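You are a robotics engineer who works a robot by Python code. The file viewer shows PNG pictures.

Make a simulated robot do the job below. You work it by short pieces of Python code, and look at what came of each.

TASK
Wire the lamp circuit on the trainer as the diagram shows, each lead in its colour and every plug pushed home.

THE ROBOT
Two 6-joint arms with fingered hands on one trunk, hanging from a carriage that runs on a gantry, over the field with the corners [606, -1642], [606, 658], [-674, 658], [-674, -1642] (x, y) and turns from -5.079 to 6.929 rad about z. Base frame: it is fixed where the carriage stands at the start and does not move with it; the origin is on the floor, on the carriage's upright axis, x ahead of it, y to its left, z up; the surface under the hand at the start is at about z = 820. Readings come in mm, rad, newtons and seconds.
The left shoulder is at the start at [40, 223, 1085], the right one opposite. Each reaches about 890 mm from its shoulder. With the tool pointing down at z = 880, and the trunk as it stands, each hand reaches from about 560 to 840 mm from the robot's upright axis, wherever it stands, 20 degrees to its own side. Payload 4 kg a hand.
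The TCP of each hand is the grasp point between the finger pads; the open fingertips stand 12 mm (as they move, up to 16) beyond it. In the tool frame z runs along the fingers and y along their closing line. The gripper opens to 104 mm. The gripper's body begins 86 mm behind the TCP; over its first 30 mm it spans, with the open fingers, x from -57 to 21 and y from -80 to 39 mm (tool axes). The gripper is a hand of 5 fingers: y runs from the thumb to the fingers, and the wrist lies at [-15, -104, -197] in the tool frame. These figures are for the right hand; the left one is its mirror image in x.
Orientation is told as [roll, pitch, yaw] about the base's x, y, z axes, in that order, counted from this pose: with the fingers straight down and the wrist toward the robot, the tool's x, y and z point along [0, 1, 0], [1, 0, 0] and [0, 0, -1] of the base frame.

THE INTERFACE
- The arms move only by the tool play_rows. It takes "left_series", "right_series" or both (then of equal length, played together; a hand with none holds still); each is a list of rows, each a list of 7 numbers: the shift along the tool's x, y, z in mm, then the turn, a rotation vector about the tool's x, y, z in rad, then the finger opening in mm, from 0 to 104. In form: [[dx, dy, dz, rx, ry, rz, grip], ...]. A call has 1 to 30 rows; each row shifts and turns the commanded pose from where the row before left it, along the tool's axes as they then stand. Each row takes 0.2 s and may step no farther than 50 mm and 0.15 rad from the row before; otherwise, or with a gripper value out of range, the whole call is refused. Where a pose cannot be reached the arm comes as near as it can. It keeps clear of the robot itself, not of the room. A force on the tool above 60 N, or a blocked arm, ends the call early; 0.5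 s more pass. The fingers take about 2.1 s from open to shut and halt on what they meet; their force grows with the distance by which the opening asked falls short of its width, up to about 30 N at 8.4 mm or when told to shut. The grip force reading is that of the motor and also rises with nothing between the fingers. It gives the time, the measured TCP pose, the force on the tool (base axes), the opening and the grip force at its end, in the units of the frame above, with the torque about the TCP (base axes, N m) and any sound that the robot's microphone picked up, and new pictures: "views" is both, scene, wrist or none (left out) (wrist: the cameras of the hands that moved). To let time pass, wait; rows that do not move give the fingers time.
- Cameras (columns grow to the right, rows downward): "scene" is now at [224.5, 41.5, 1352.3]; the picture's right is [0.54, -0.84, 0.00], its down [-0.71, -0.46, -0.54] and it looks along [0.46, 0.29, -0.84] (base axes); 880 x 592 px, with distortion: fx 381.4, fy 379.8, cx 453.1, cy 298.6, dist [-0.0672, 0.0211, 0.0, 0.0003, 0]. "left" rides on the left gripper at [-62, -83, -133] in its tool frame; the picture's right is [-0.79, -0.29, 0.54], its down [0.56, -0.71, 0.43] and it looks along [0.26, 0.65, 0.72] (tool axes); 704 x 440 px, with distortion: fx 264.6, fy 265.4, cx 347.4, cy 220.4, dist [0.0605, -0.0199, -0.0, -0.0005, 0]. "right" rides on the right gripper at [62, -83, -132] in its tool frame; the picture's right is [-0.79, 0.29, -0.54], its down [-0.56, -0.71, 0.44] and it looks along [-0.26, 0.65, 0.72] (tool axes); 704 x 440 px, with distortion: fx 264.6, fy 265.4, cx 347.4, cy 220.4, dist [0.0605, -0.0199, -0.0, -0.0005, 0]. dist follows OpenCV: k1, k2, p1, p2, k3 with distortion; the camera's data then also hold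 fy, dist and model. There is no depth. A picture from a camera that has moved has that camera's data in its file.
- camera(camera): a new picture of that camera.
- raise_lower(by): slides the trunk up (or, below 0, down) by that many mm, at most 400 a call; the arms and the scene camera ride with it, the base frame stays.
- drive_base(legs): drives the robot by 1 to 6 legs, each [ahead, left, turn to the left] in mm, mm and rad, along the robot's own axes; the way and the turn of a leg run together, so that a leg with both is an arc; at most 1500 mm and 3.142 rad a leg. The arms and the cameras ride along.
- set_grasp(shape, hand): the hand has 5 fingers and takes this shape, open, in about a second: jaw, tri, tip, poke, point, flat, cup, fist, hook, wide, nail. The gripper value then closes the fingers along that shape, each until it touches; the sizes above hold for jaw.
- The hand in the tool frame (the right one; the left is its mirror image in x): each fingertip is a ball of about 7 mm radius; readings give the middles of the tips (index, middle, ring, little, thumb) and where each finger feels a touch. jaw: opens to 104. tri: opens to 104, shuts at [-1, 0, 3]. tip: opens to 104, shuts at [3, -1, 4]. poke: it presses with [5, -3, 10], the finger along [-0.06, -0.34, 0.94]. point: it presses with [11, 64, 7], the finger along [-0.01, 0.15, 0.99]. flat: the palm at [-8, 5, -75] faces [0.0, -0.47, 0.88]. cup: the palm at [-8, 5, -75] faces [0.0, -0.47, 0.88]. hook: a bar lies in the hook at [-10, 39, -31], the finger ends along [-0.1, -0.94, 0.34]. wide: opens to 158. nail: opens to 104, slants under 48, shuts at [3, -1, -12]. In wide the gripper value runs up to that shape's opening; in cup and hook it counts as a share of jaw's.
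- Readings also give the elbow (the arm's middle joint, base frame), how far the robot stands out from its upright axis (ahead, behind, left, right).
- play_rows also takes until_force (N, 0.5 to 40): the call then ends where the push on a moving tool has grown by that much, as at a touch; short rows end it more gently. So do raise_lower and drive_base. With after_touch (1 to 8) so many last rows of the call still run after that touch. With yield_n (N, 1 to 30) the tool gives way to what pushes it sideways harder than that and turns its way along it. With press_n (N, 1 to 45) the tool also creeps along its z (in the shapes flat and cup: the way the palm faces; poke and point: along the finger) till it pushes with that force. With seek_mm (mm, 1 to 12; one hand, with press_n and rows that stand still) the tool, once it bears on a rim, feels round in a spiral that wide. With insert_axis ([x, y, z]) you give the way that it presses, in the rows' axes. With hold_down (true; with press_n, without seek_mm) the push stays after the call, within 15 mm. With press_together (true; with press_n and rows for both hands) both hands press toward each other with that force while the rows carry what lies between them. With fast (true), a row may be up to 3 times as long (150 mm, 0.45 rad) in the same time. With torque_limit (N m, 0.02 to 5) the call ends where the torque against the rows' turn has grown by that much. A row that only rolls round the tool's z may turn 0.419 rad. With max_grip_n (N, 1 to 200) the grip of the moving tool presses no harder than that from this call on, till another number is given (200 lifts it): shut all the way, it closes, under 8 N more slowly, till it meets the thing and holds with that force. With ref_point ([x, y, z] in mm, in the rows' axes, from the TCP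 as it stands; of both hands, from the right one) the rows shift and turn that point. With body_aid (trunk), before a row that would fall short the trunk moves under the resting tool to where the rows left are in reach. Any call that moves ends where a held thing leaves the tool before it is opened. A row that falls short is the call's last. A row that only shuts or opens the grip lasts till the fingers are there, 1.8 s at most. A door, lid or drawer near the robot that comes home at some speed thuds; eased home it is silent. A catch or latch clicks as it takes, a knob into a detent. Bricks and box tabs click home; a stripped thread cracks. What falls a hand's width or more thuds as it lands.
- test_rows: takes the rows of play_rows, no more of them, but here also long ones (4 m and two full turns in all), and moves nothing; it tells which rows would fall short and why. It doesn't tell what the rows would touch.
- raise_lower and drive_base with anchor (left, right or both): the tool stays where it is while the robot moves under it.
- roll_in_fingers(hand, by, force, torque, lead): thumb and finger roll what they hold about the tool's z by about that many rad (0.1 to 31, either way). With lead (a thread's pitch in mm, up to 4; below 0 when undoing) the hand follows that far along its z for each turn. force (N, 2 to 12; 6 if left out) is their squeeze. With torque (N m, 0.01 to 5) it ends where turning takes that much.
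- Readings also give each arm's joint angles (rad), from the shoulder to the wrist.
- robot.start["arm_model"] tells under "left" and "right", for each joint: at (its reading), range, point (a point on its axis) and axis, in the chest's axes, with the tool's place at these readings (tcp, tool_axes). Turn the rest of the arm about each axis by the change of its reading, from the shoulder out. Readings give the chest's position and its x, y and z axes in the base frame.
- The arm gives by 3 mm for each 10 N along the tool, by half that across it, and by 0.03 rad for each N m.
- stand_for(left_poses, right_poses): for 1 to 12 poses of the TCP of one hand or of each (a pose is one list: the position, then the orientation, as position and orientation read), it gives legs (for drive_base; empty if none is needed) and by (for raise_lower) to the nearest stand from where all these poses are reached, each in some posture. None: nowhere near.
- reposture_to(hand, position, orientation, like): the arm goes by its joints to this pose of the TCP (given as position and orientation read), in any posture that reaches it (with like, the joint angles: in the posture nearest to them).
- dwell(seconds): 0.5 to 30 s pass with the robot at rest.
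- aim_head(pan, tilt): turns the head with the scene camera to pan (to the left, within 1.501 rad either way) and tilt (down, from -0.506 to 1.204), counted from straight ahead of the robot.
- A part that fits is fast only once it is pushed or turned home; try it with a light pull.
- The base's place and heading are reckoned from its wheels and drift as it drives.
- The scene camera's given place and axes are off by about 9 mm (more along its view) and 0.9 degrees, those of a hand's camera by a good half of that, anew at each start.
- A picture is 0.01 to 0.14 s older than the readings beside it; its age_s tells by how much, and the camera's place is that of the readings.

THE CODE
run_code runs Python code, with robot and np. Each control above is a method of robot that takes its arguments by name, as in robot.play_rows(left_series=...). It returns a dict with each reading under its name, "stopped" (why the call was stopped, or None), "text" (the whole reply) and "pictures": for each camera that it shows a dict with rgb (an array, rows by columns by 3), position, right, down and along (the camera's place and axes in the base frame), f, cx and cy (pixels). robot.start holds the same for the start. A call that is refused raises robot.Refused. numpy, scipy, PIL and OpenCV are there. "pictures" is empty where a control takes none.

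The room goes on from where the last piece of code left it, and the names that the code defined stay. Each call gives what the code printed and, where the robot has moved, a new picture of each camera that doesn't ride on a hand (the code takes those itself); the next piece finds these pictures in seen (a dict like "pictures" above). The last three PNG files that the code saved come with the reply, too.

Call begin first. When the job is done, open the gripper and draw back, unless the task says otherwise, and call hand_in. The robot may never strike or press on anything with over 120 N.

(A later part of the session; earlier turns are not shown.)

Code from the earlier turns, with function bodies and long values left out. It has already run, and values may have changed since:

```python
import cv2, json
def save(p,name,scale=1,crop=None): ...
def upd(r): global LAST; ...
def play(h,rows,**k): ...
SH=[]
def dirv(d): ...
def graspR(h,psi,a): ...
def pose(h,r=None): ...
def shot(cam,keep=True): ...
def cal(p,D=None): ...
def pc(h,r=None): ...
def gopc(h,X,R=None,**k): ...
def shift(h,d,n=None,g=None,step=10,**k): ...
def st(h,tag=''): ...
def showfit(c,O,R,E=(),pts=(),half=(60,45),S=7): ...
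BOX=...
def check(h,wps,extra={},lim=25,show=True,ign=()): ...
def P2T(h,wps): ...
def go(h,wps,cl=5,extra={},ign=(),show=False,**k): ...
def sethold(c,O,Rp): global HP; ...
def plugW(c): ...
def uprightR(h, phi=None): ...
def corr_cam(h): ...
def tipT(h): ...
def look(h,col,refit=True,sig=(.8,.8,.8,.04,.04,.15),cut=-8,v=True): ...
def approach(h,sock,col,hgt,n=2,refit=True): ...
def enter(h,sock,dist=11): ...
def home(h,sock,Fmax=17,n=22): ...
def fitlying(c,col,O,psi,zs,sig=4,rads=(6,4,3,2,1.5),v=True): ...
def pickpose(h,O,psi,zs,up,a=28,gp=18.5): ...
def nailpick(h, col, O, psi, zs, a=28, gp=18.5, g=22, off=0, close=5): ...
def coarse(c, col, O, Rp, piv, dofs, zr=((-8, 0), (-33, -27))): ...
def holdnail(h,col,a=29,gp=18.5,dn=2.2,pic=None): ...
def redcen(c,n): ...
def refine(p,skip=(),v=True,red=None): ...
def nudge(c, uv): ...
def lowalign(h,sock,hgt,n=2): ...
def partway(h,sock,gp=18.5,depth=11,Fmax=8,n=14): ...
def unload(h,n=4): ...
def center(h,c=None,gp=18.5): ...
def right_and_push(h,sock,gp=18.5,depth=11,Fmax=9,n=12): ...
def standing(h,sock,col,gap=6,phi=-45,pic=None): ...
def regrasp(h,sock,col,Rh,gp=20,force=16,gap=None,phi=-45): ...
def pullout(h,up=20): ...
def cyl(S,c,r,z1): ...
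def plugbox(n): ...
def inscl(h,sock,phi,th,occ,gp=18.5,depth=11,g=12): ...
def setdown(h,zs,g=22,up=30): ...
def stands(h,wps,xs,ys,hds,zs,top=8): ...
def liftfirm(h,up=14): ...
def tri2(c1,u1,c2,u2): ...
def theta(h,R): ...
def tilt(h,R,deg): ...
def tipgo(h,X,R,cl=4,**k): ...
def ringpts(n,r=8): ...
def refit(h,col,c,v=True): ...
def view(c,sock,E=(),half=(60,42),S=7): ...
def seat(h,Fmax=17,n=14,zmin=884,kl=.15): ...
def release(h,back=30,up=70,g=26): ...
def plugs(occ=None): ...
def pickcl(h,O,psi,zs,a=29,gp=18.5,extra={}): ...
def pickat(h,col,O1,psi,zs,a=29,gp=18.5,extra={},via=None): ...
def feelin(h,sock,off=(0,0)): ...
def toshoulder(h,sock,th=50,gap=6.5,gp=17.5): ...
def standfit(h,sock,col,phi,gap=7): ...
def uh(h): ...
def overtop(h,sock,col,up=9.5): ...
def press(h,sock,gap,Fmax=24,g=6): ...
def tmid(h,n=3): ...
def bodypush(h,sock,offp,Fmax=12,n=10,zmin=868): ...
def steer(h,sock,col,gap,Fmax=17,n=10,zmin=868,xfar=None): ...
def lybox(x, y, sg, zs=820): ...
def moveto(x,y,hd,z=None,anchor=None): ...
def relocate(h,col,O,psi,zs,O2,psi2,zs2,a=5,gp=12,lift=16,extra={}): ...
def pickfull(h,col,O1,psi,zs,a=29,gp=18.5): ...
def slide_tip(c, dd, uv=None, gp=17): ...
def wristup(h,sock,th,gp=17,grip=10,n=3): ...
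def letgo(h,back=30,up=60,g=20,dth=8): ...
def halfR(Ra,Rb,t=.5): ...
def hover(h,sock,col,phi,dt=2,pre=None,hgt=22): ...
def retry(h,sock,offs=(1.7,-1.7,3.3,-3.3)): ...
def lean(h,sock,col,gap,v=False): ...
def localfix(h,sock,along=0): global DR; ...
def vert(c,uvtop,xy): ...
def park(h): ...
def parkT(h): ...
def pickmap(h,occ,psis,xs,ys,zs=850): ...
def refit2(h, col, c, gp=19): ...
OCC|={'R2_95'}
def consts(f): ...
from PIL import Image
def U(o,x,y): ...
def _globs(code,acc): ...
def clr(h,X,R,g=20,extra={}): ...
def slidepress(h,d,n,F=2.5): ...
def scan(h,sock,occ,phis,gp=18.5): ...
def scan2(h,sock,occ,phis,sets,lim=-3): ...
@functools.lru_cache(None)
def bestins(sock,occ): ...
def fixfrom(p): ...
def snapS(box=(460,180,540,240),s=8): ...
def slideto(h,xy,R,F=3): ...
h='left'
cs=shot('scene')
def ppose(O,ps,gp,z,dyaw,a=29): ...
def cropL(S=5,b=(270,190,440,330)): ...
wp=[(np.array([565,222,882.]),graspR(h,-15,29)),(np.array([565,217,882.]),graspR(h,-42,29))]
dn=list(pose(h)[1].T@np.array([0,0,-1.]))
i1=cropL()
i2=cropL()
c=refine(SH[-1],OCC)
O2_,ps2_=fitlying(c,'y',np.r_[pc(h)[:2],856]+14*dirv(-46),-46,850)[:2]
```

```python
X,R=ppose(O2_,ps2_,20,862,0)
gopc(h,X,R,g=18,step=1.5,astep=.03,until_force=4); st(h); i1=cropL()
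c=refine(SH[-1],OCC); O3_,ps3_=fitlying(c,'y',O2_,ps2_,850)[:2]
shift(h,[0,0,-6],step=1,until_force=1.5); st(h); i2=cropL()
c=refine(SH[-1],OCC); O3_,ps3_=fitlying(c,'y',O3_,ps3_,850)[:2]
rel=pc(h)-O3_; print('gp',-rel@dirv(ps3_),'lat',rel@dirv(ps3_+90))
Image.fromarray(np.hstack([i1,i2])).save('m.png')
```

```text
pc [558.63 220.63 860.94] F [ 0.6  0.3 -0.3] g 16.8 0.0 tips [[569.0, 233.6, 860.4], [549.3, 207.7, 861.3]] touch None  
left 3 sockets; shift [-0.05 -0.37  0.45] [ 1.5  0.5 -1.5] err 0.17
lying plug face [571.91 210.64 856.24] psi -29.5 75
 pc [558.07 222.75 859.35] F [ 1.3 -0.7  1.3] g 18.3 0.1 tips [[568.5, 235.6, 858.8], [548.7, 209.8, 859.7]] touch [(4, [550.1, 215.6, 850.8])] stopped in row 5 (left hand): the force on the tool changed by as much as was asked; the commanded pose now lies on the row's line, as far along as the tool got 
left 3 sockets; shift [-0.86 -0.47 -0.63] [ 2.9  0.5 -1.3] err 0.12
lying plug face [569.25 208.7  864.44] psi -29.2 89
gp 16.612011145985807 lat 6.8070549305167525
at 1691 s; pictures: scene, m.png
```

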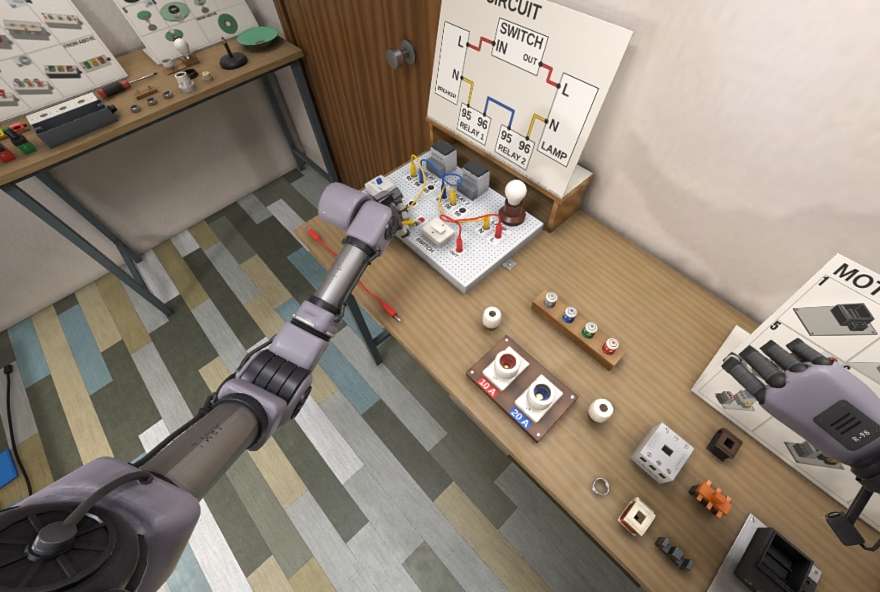

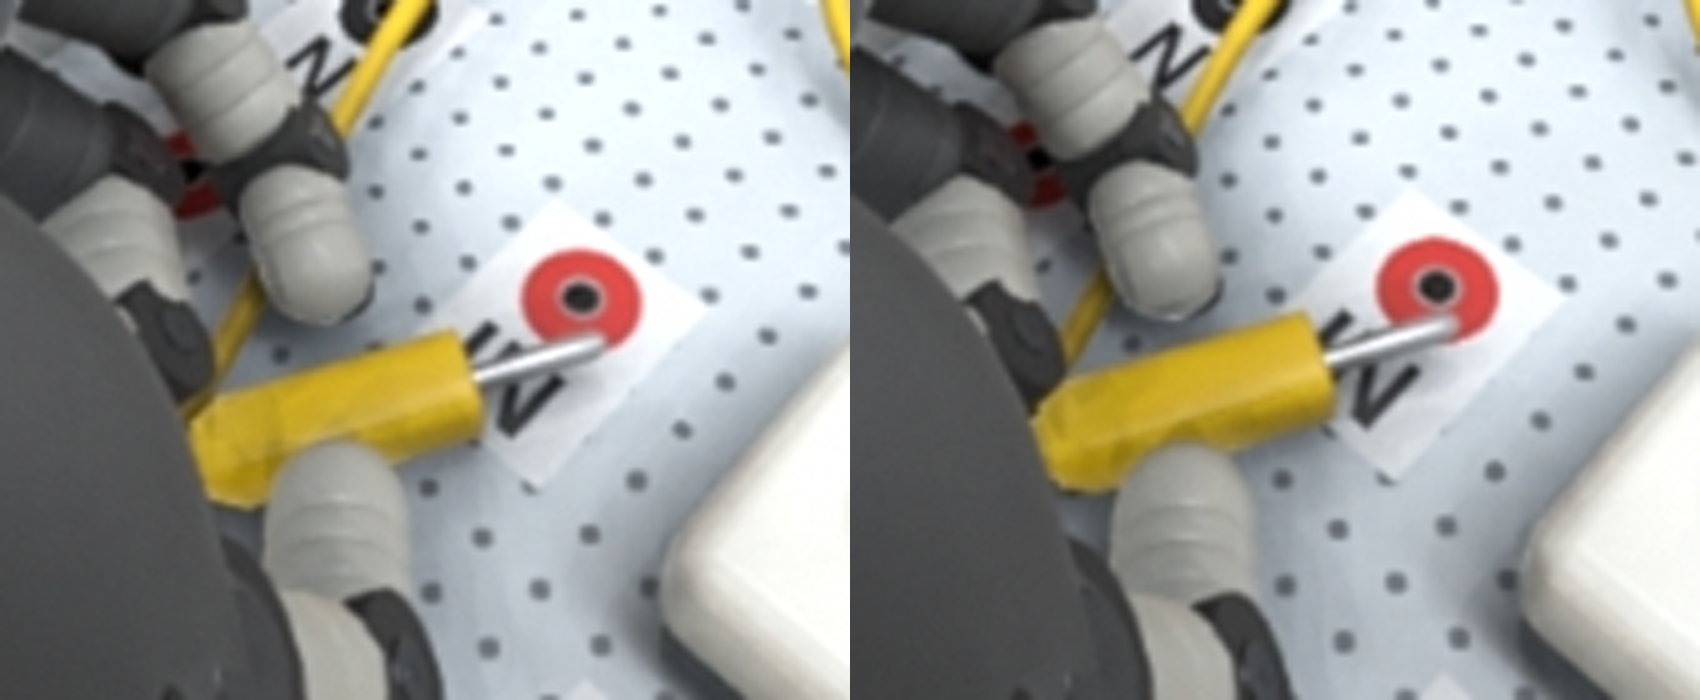

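```python
O3_=np.array([571.9,210.8,856.]); ps3_=-29.5
X,R=ppose(O3_,ps3_,19.5,859.3,-4); X=X+1.5*dirv(ps3_+90)
gopc(h,X,R,g=18,step=1,astep=.03,until_force=4); st(h); i1=cropL(4)
dn=list(pose(h)[1].T@np.array([0,0,-1.]))
play(h,[[0,0,0,0,0,0,18]]*3,press_n=2,insert_axis=dn); st(h,'pressed')
play(h,[[0,0,0,0,0,0,0]]*3,press_n=2,insert_axis=dn,max_grip_n=5); st(h,'closed'); i2=cropL(4)
shift(h,[1,1,8],step=2); st(h,'lifted')
play(h,[[0,0,0,0,0,0,0]]*3,max_grip_n=8); st(h,'8N')
play(h,[[0,0,0,0,0,0,0]]*3,max_grip_n=12); upd(robot.dwell(seconds=.5)); st(h,'12N'); i3=cropL(4)
Image.fromarray(np.hstack([i1,i2,i3])).save('m.png')
```

```text
pc [554.87 219.79 860.17] F [ 0.1 -0.4  1.2] g 18.6 0.1 tips [[563.2, 234.9, 859.8], [545.6, 205.9, 859.9]] touch [(4, [546.5, 212.0, 851.3])]  
pressed pc [555.16 220.76 857.67] F [-0.78 -0.33  1.82] g 19.0 0.1 tips [[563.5, 235.9, 857.3], [545.9, 206.9, 857.3]] touch [(4, [548.0, 212.3, 849.1])]  
closed pc [554.96 220.96 857.57] F [-0.4  -0.05  2.35] g 9.4 4.8 tips [[561.9, 229.9, 857.9], [547.8, 209.7, 857.7]] touch [(0, [561.2, 224.0, 856.7]), (4, [548.4, 216.3, 855.8])]  
lifted pc [555.66 221.66 864.57] F [-0.7  0.4  0.3] g 8.2 3.0 tips [[562.6, 230.6, 864.9], [548.7, 210.7, 864.1]] touch [(0, [559.6, 225.4, 864.4]), (4, [550.3, 216.2, 865.7])]  
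8N pc [555.66 221.66 864.57] F [ 0.24 -0.11 -0.09] g 8.4 3.5 tips [[562.6, 230.6, 864.9], [548.7, 210.7, 864.1]] touch [(0, [559.9, 225.3, 864.8]), (4, [549.4, 216.1, 865.8])]  
12N pc [555.66 221.66 864.47] F [-0.03  0.33 -0.07] g 7.0 6.2 tips [[562.6, 230.6, 864.8], [547.3, 212.5, 863.6]] touch [(0, [559.8, 225.0, 863.6]), (4, [551.0, 216.4, 864.8])]
at 1699 s; pictures: scene
```

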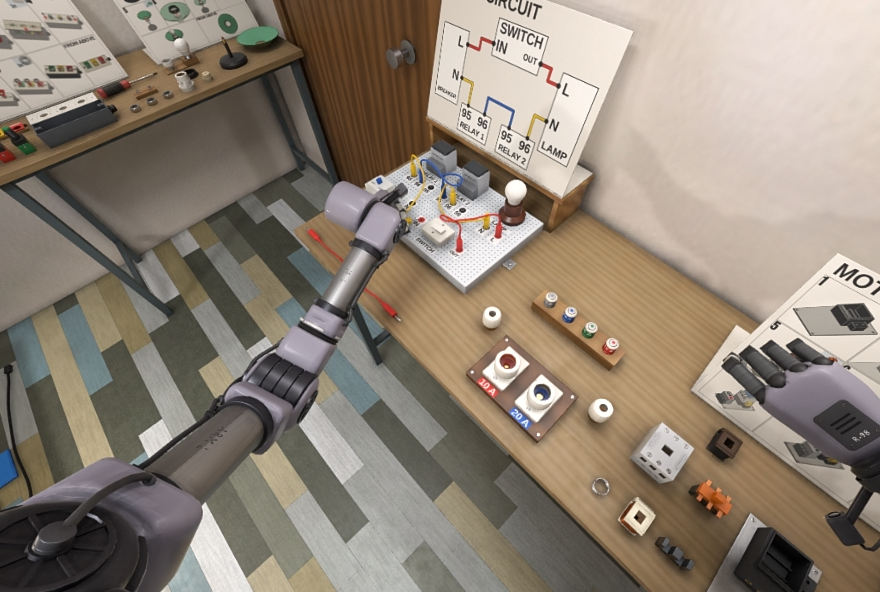

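```python
for n_ in (16,20): play(h,[[0,0,0,0,0,0,0]]*2,max_grip_n=n_); st(h,str(n_))
upd(robot.dwell(seconds=.5))
c=cal(shot(h))
out=holdnail(h,'y',a=29,gp=19,pic=c)
O_,Rp_=plugW(c)[:2]; print(O_,Rp_[:,2],(O_-pc(h))@Rp_[:,2], uh(h))
Image.fromarray(np.hstack([showfit(c,O_,Rp_),cv2.resize(i2,(765,630))])).save('f.png')
```

```text
16 pc [555.66 221.66 864.47] F [ 0.23 -0.25  0.28] g 6.2 6.6 tips [[562.8, 229.6, 863.5], [547.2, 212.1, 863.3]] touch [(0, [559.6, 225.8, 862.8]), (4, [550.1, 217.3, 863.8])]  
20 pc [555.66 221.66 864.47] F [-0.06  0.1   0.13] g 6.3 8.6 tips [[562.1, 230.3, 864.7], [547.0, 212.0, 864.8]] touch [(0, [559.3, 225.4, 862.2]), (4, [551.1, 217.0, 863.2])]  
fit d [-0.67  0.03  0.16] [ 1.78  2.36 -0.65] sd [0.14 0.16 0.13] [1.48 0.72 1.84] n [82] med 0.13
[568.67 216.34 856.57] [ 0.86 -0.51 -0.03] 14.122185546953412 [0.55 0.84 0.  ]
at 1700 s; pictures: scene, f.png
```

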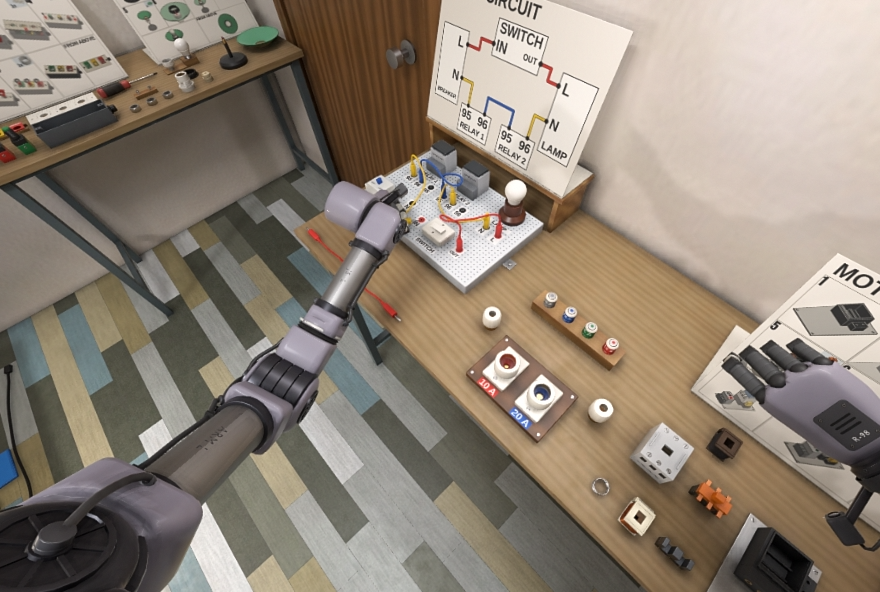

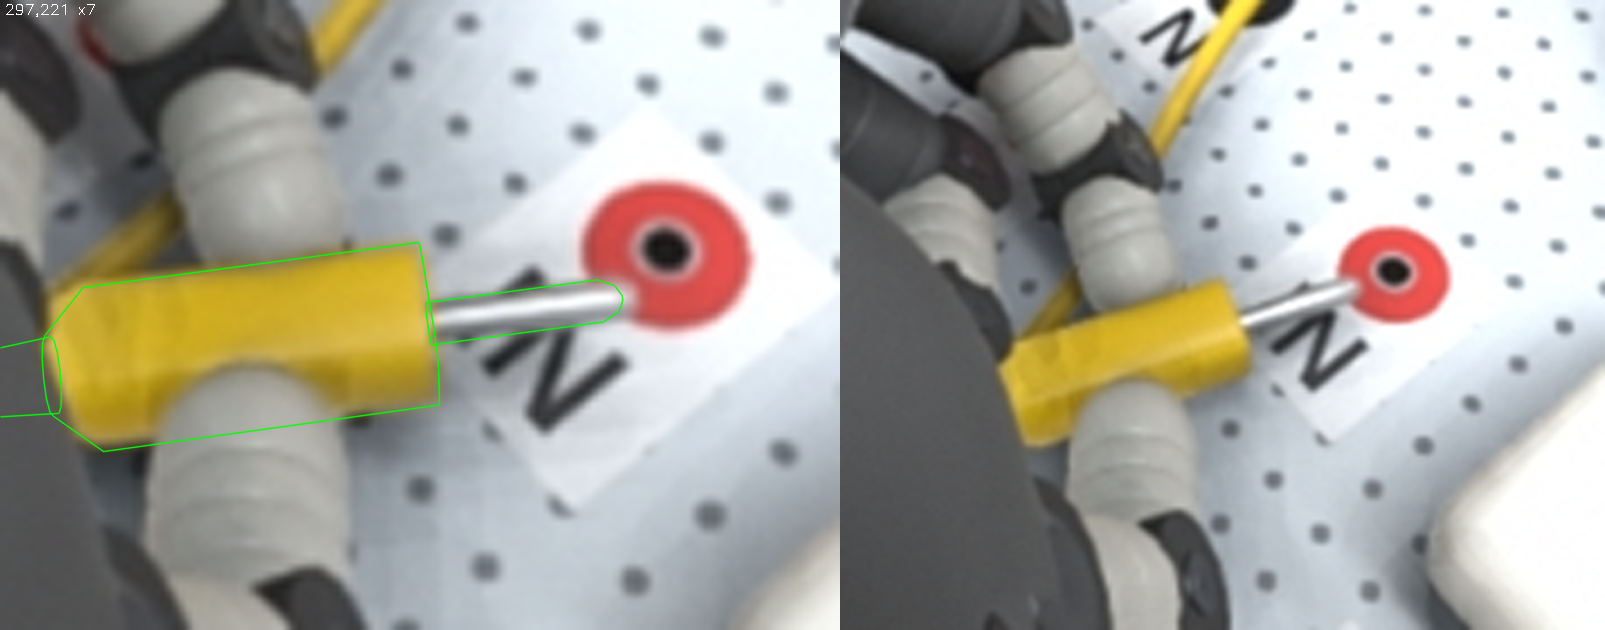

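```python
p_=shot(h)
out=holdnail(h,'y',a=29,gp=16,pic=p_)
c=cal(p_)
O_,Rp_=plugW(c)[:2]; print(O_,Rp_[:,2],'gp',(O_-pc(h))@Rp_[:,2], uh(h), tmid(h))
Image.fromarray(showfit(c,O_,Rp_)).save('f.png')
```

```text
fit d [-0.33  0.02  0.53] [-0.27  0.45  5.34] sd [0.13 0.15 0.13] [0.83 0.47 2.71] n [94] med 0.18
[567.18 213.86 862.35] [ 0.82 -0.57  0.  ] gp 13.900243293802559 [0.55 0.84 0.  ] [555.32 221.22 862.7 ]
at 1702 s; pictures: scene, f.png
```

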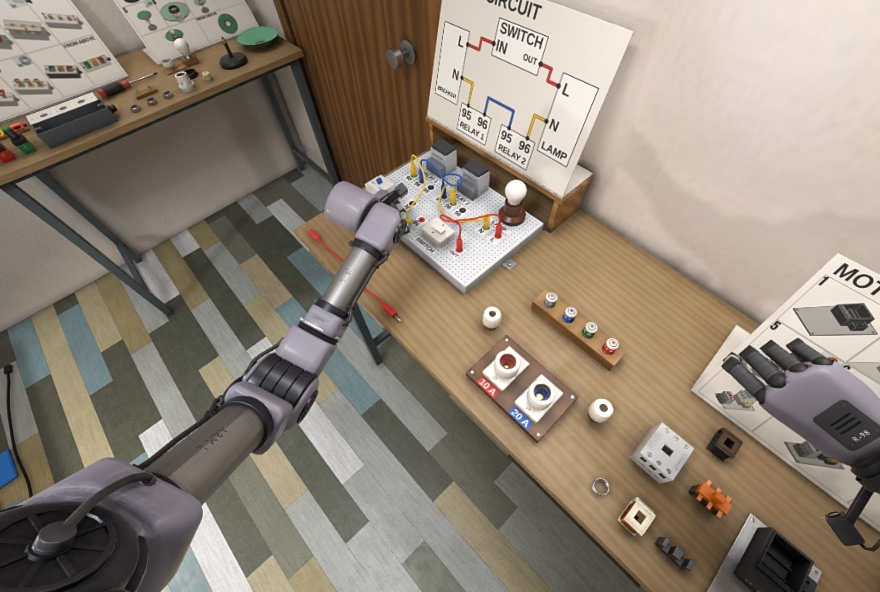

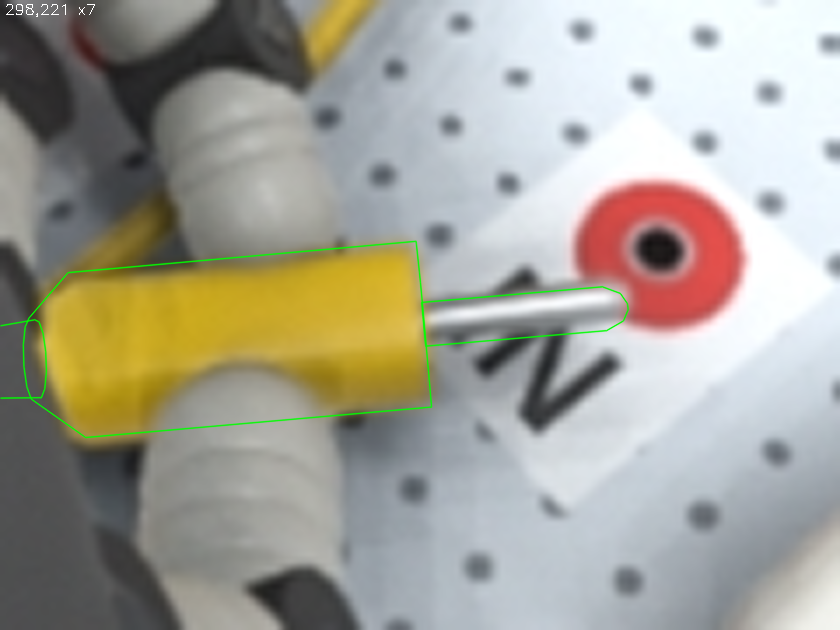

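```python
gopc(h,np.array([563,219,864.5]),graspR(h,-45,29),step=2,astep=.04)
shift(h,[0,0,-9],step=1,until_force=1.5); st(h,'down')
play(h,[[0,0,0,0,0,0,0]]*2,max_grip_n=4)
play(h,[[0,0,0,0,0,0,18]]*2); 
shift(h,[0,0,862.5-pc(h)[2]],step=1.5); st(h,'open')
c=refine(shot(h),OCC); O2_,ps2_=fitlying(c,'y',np.r_[pc(h)[:2],856]+14*dirv(-42),-42,850,sig=3)[:2]; i1=cropL()
X,R=ppose(O2_,ps2_,21,862.5,0)
gopc(h,X,R,g=18,step=1.5,astep=.03,until_force=4); st(h); i2=cropL()
c=refine(SH[-1],OCC); O3_,ps3_=fitlying(c,'y',O2_,ps2_+5,850,sig=3)[:2]
rel=pc(h)-O3_; print('gp',-rel@dirv(ps3_),'lat',rel@dirv(ps3_+90))
Image.fromarray(np.hstack([i1,i2])).save('m.png')
```

```text
down pc [564.28 219.65 859.17] F [0.1 0.5 1.1] g 6.7 11.6 tips [[572.9, 226.6, 858.6], [554.3, 212.7, 859.4]] touch [(0, [569.4, 222.9, 856.7]), (4, [559.6, 215.0, 857.6])] stopped in row 9 (left hand): the force on the tool changed by as much as was asked; the commanded pose now lies on the row's line, as far along as the tool got 
open pc [561.98 220.15 864.17] F [-0.5  0.5  0.2] g 16.3 0.0 tips [[574.4, 233.1, 864.0], [550.6, 207.9, 864.4]] touch None  
left 3 sockets; shift [-0.51 -0.64 -0.94] [ 2.7  1.5 -0.2] err 0.21
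lying plug face [575.05 210.89 856.36] psi -29.1 72
 pc [558.75 220.62 861.46] F [ 0.3 -0.8  0.7] g 16.7 0.1 tips [[567.2, 236.4, 861.4], [551.1, 205.8, 861.6]] touch None  
left 3 sockets; shift [-0.51 -0.53 -0.13] [ 1.4  0.2 -0.6] err 0.08
lying plug face [572.9  214.81 856.17] psi -14.0 73
gp 15.143192013934428 lat 2.2131363538493525
at 1711 s; pictures: scene, m.png
```

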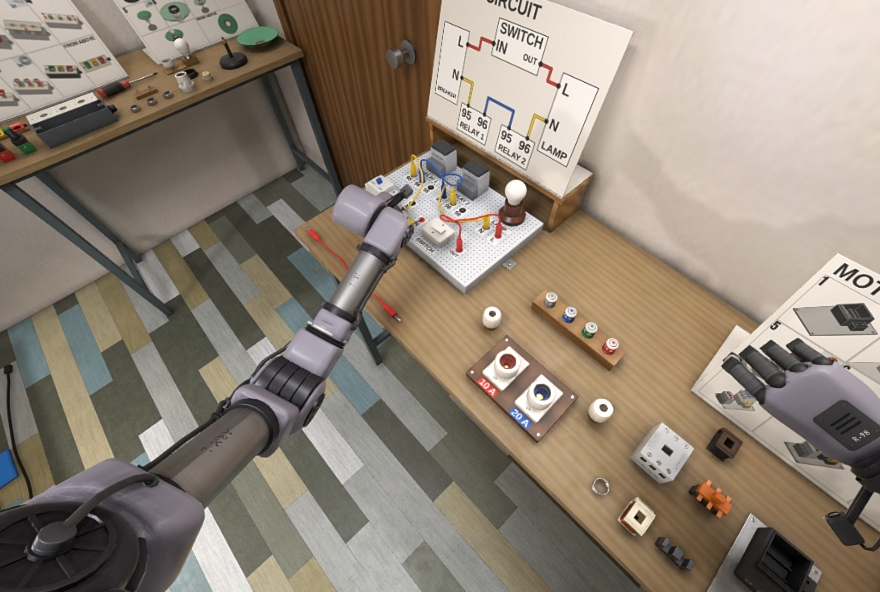

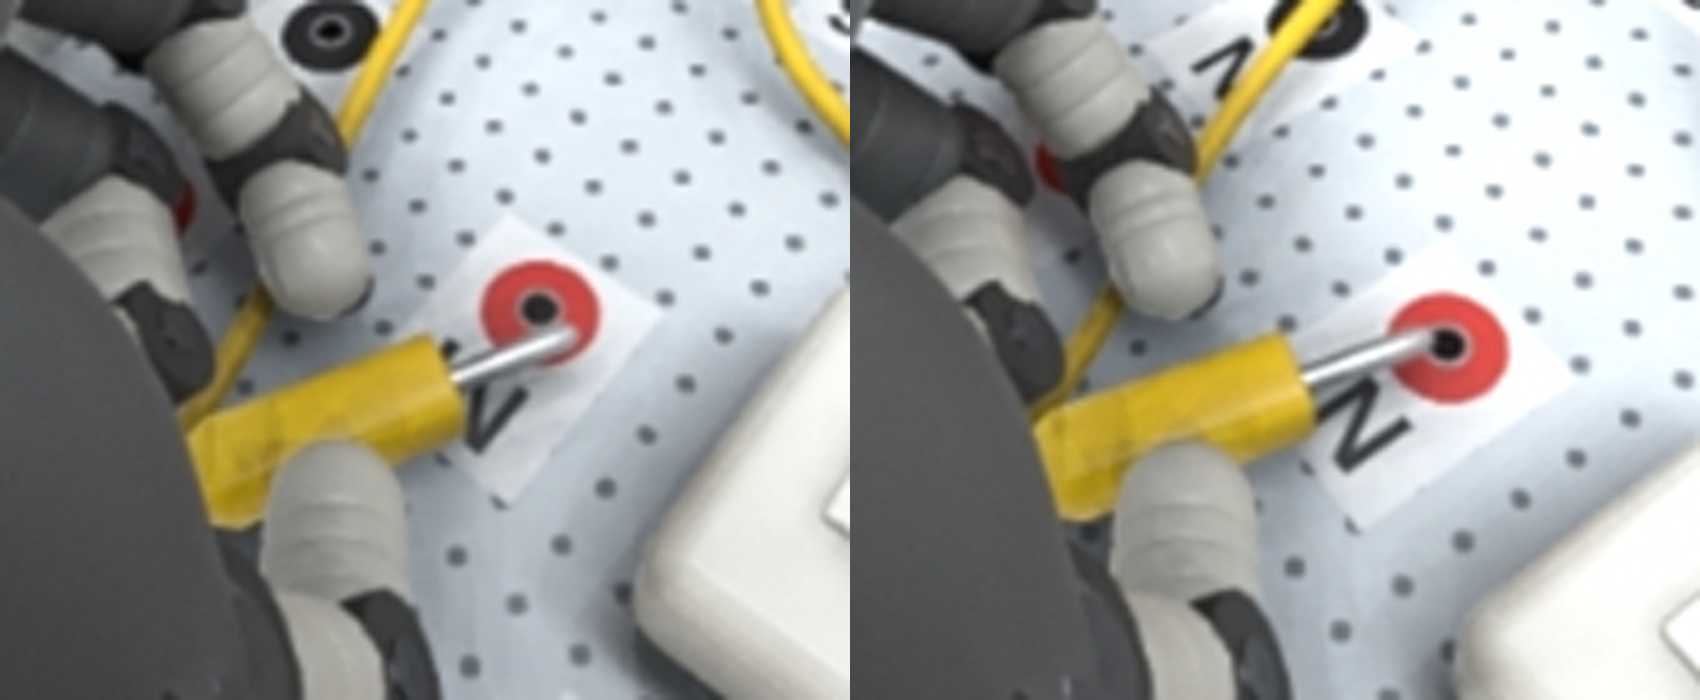

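```python
shift(h,-6*dirv(-14)-2*dirv(76)+np.array([0,0,1.]),step=1,g=21); st(h); i1=cropL()
c=refine(SH[-1],OCC); O3_,ps3_=fitlying(c,'y',O3_,ps3_,850,sig=3)[:2]
rel=pc(h)-O3_; print('gp',-rel@dirv(ps3_),'lat',rel@dirv(ps3_+90))
Image.fromarray(i1).save('m.png')
```

```text
pc [552.15 220.02 862.36] F [-0.2  0.5  0.2] g 19.9 0.0 tips [[560.7, 236.6, 862.3], [544.3, 204.1, 862.2]] touch None  
left 3 sockets; shift [-0.5  -0.27  0.97] [-0.6 -0.9  2.7] err 0.54
lying plug face [571.65 214.16 855.99] psi -14.2 56
gp 20.340540277104505 lat 0.9064203155294649
at 1713 s; pictures: scene, m.png
```

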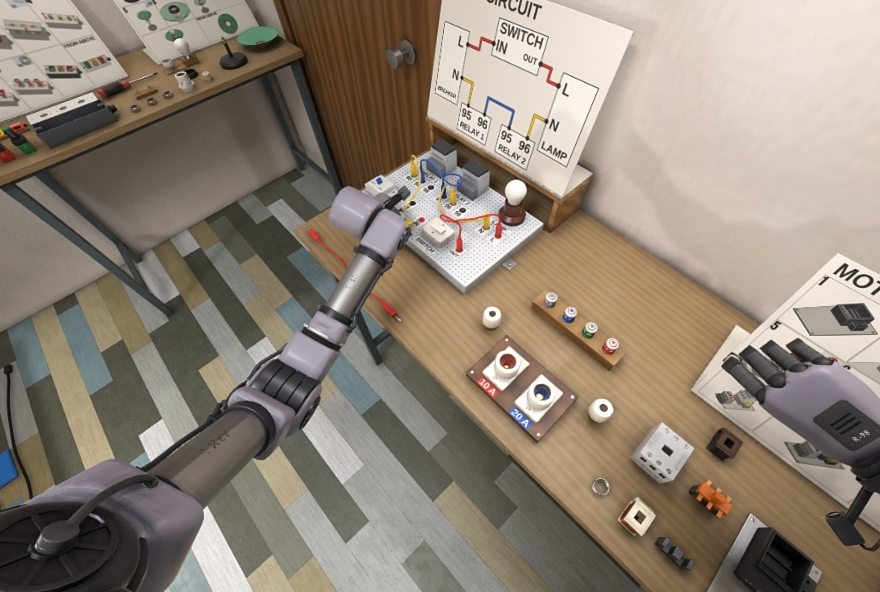

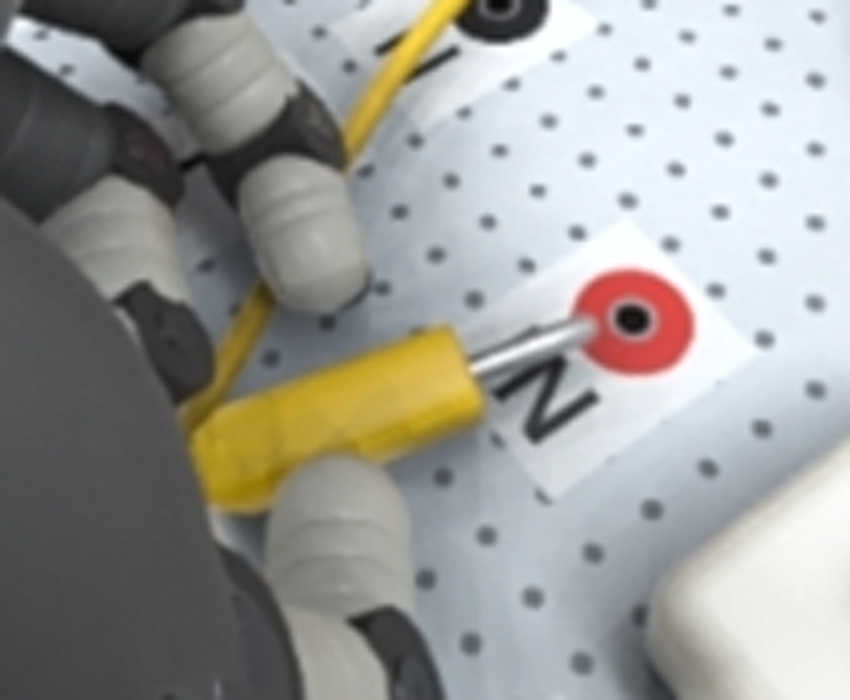

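```python
X,R=ppose(O3_,ps3_,19.8,860.5,-7)
gopc(h,X,R,g=20,step=1,astep=.03,until_force=4); st(h); i1=cropL(4)
dn=list(pose(h)[1].T@np.array([0,0,-1.]))
play(h,[[0,0,0,0,0,0,20]]*4,press_n=2,insert_axis=dn); st(h,'pressed')
play(h,[[0,0,0,0,0,0,0]]*3,press_n=2,insert_axis=dn,max_grip_n=5); st(h,'closed'); i2=cropL(4)
shift(h,[2,2,8],step=2); st(h,'lifted')
for n_ in (8,12,16): play(h,[[0,0,0,0,0,0,0]]*2,max_grip_n=n_); st(h,str(n_))
upd(robot.dwell(seconds=.5))
Image.fromarray(np.hstack([i1,i2])).save('m.png')
p_=shot(h); out=holdnail(h,'y',a=29,gp=19,pic=p_); c=cal(p_)
O_,Rp_=plugW(c)[:2]; print(O_,Rp_[:,2],'gp',(O_-pc(h))@Rp_[:,2], uh(h), tmid(h))
Image.fromarray(showfit(c,O_,Rp_)).save('f.png')
```

```text
pc [554.01 218.94 860.26] F [0.6 0.3 0.8] g 20.6 0.0 tips [[560.2, 236.5, 860.2], [549.2, 203.2, 861.5]] touch None  
pressed pc [552.01 218.94 857.26] F [-0.16  0.07  0.  ] g 20.6 0.0 tips [[558.3, 236.5, 857.2], [547.2, 203.3, 858.5]] touch [(1, [535.8, 224.9, 859.9])]  
closed pc [553.71 217.94 858.66] F [-0.46 -0.31  1.66] g 8.9 4.8 tips [[557.8, 227.9, 859.2], [547.8, 206.5, 859.2]] touch [(0, [557.6, 222.4, 857.8]), (4, [547.7, 211.4, 856.4])]  
lifted pc [556.86 220.38 865.55] F [-0.1 -0.2 -0.6] g 8.3 4.8 tips [[560.9, 230.4, 866.1], [551.0, 209.0, 866.1]] touch [(0, [559.8, 224.9, 865.3]), (4, [552.5, 214.1, 866.4])]  
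8 pc [556.7  220.36 865.55] F [-0.13 -0.08 -0.02] g 6.5 8.1 tips [[561.4, 229.9, 864.7], [550.2, 210.1, 865.7]] touch [(0, [559.1, 224.9, 864.4]), (4, [553.0, 215.1, 865.5])]  
12 pc [556.7  220.38 865.45] F [-0.23  0.08 -0.37] g 5.8 12.1 tips [[561.1, 228.9, 865.5], [550.2, 210.2, 865.6]] touch [(0, [559.6, 225.3, 862.9]), (4, [554.3, 214.6, 863.5])]  
16 pc [556.7  220.38 865.45] F [-0.13  0.17  0.14] g 4.7 16.4 tips [[561.1, 228.9, 865.5], [549.7, 210.5, 863.9]] touch [(0, [560.7, 225.1, 862.0]), (4, [555.3, 214.0, 861.6])]  
fit d [-0.55  0.   -1.39] [-0.03  1.26  8.48] sd [0.14 0.15 0.35] [0.69 0.41 2.58] n [55] med 0.14
[568.04 212.13 863.33] [ 0.91 -0.41  0.01] gp 13.705950829624893 [0.36 0.93 0.  ] [558.   219.72 862.13]
at 1723 s; pictures: scene, m.png, f.png
```

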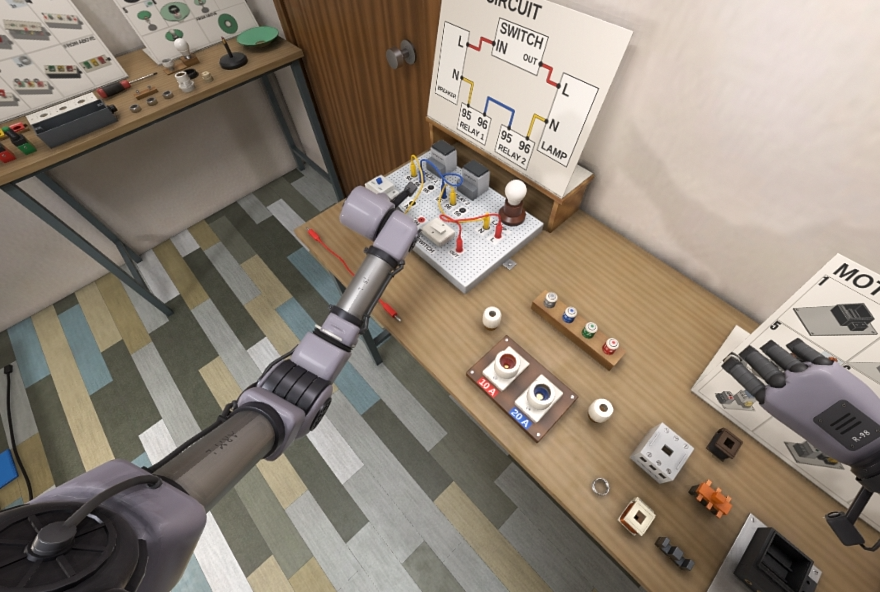

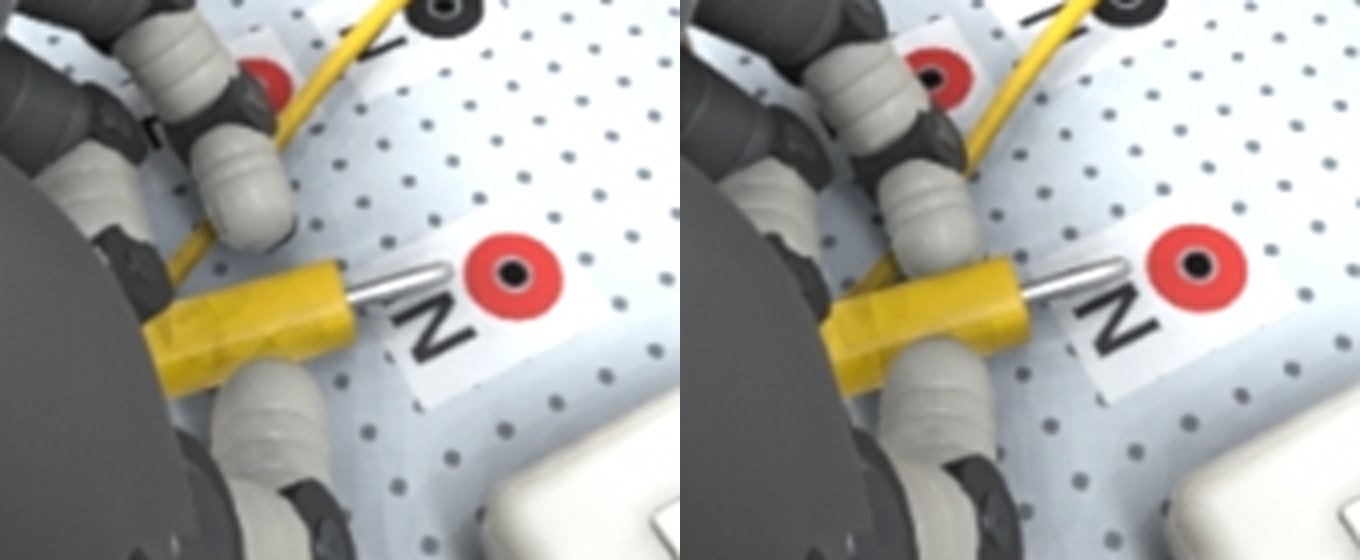

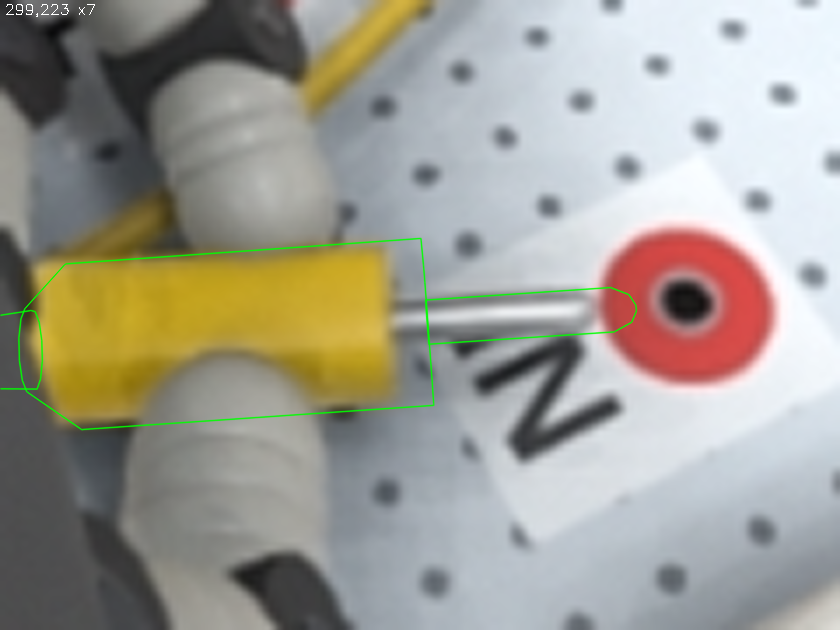

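```python
play(h,[[0,0,0,0,0,0,0]]*2,max_grip_n=14)
shift(h,[5,5,22],step=3); upd(robot.dwell(seconds=.5)); st(h)
p_=shot(h); out=holdnail(h,'y',a=29,gp=11.5,pic=p_); c=cal(p_)
O_,Rp_=plugW(c)[:2]; gpY=(O_-pc(h))@Rp_[:,2]; print(O_,Rp_[:,2],'gp',gpY, uh(h), tmid(h))
HP0=HP
Image.fromarray(showfit(c,O_,Rp_)).save('f.png')
for ph in (-40,-33,-26):
    print(ph,[{k:v for k,v in inscl(h,'N',ph,th,OCC,gpY,dep,12).items() if v<20} for th,dep in ((29,5),(33,6),(36,11))])
Ra=pose(h)[1]; Ru=tilt(h,uprightR(h,-30),4); print(theta(h,Ru))
wp=[(np.array([575,235,925.]),halfR(Ra,Ru,.3)),(np.array([595,250,945.]),halfR(Ra,Ru,.7)),(np.array([610,262,935.]),Ru)]
print(check(h,P2T(h,wp),extra=plugs()))
```

```text
pc [560.   224.48 887.75] F [-0.07  0.09 -0.37] g 4.0 14.4 tips [[564.4, 233.0, 887.8], [553.0, 214.6, 886.2]] touch [(0, [562.9, 229.2, 883.6]), (4, [558.5, 218.5, 883.4])]  
fit d [-0.05 -0.02  0.27] [ 0.01 -0.41 15.5 ] sd [0.11 0.15 0.11] [0.66 0.35 1.57] n [89] med 0.12
[569.86 220.69 885.55] [ 0.92 -0.4   0.  ] gp 10.544854861546346 [0.36 0.93 0.  ] [561.1  223.63 883.75]
-40 [{'brk': 8, 'board': 14}, {'brk': 8, 'board': 13}, {'brk': 8, 'board': 9}]
-33 [{'brk': 13, 'board': 14}, {'brk': 13, 'board': 13, 'bluearch': 18}, {'board': 9, 'brk': 12, 'bluearch': 17}]
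-26 [{'board': 14, 'bluearch': 14, 'brk': 17}, {'board': 13, 'bluearch': 13, 'brk': 17, 'pR2_95': 18}, {'board': 9, 'bluearch': 13, 'brk': 17, 'pR2_95': 17}]
32.884898388384535
ok  m0.72 e0.000 sv0.48 [ 0.6  0.3  1.3 -0.2 -1.1  0.8] {}
ok  m0.72 e0.000 sv0.37 [ 0.6  0.3  1.3 -0.1 -0.7 -0.1] {}
ok  m0.75 e0.000 sv0.31 [ 0.6  0.4  1.3  0.3 -0.6 -1. ] {}
(np.True_, np.float64(29.59779202027438))
at 1728 s; pictures: scene, f.png
```

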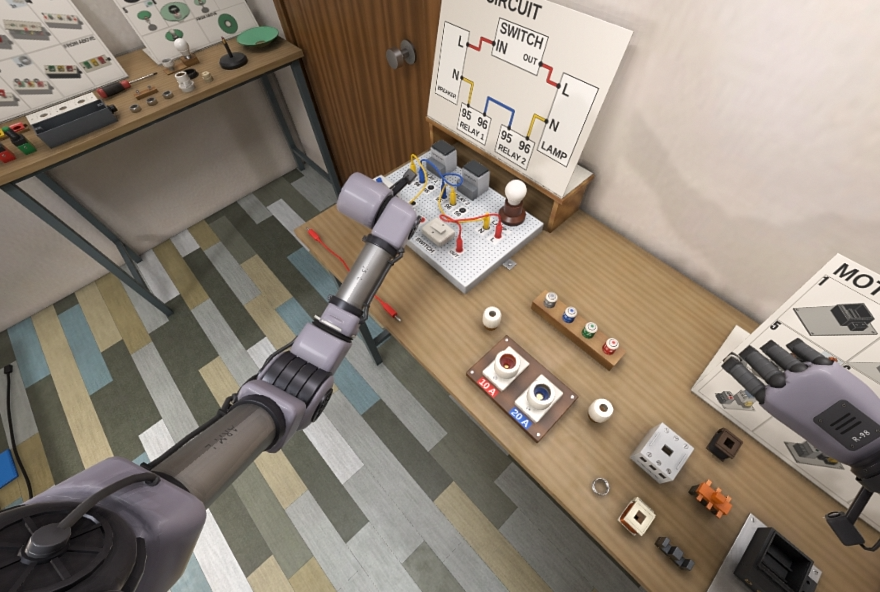

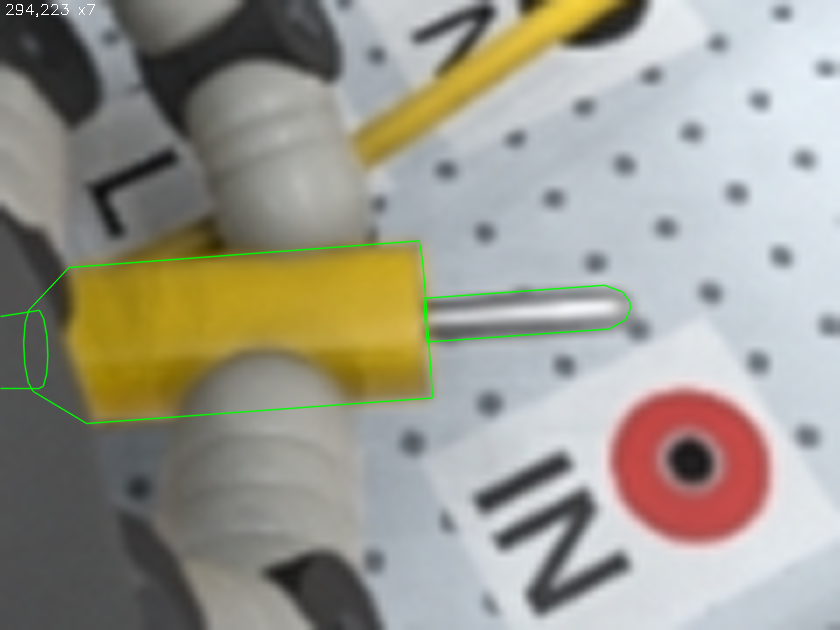

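```python
go(h,P2T(h,wp),cl=5,extra=plugs(),step=6,astep=.05)
upd(robot.dwell(seconds=1)); st(h)
c=refine(shot(h),OCC); cs=cal(shot('scene'))
refit2(h,'y',c,10.5)
O_,Rp_=plugW(c)[:2]
print(O_,Rp_[:,2], theta(h,uprightR(h,-30)), theta(h,pose(h)[1]), tmid(h))
Image.fromarray(showfit(c,O_,Rp_)).save('f.png')
save(c,'r.png',scale=1.8); save(cs,'s.png',scale=5,crop=(340,130,530,280))
```

```text
pc [610.92 263.71 935.32] F [-0.03  0.03 -0.2 ] g 3.9 14.0 tips [[619.2, 258.8, 934.7], [601.5, 271.2, 937.7]] touch [(0, [618.1, 263.6, 932.5]), (4, [607.4, 269.9, 934.5])]  
left 5 sockets; shift [-0.68  1.45 -0.11] [-1.4  0.8  0.2] err 0.09
fit d [ 0.16 -0.    0.39] [ 1.85  0.04 28.41] sd [0.1  0.05 0.14] [1.02 0.5  1.94] n [81] med 0.15
pivot since pick -2.1 (minus: toward the hand)
[610.95 264.57 923.18] [-0.05 -0.09 -0.99] 26.8067006119806 32.718395783759135 [612.5  266.58 933.97]
at 1740 s; pictures: scene, f.png, r.png, s.png
```

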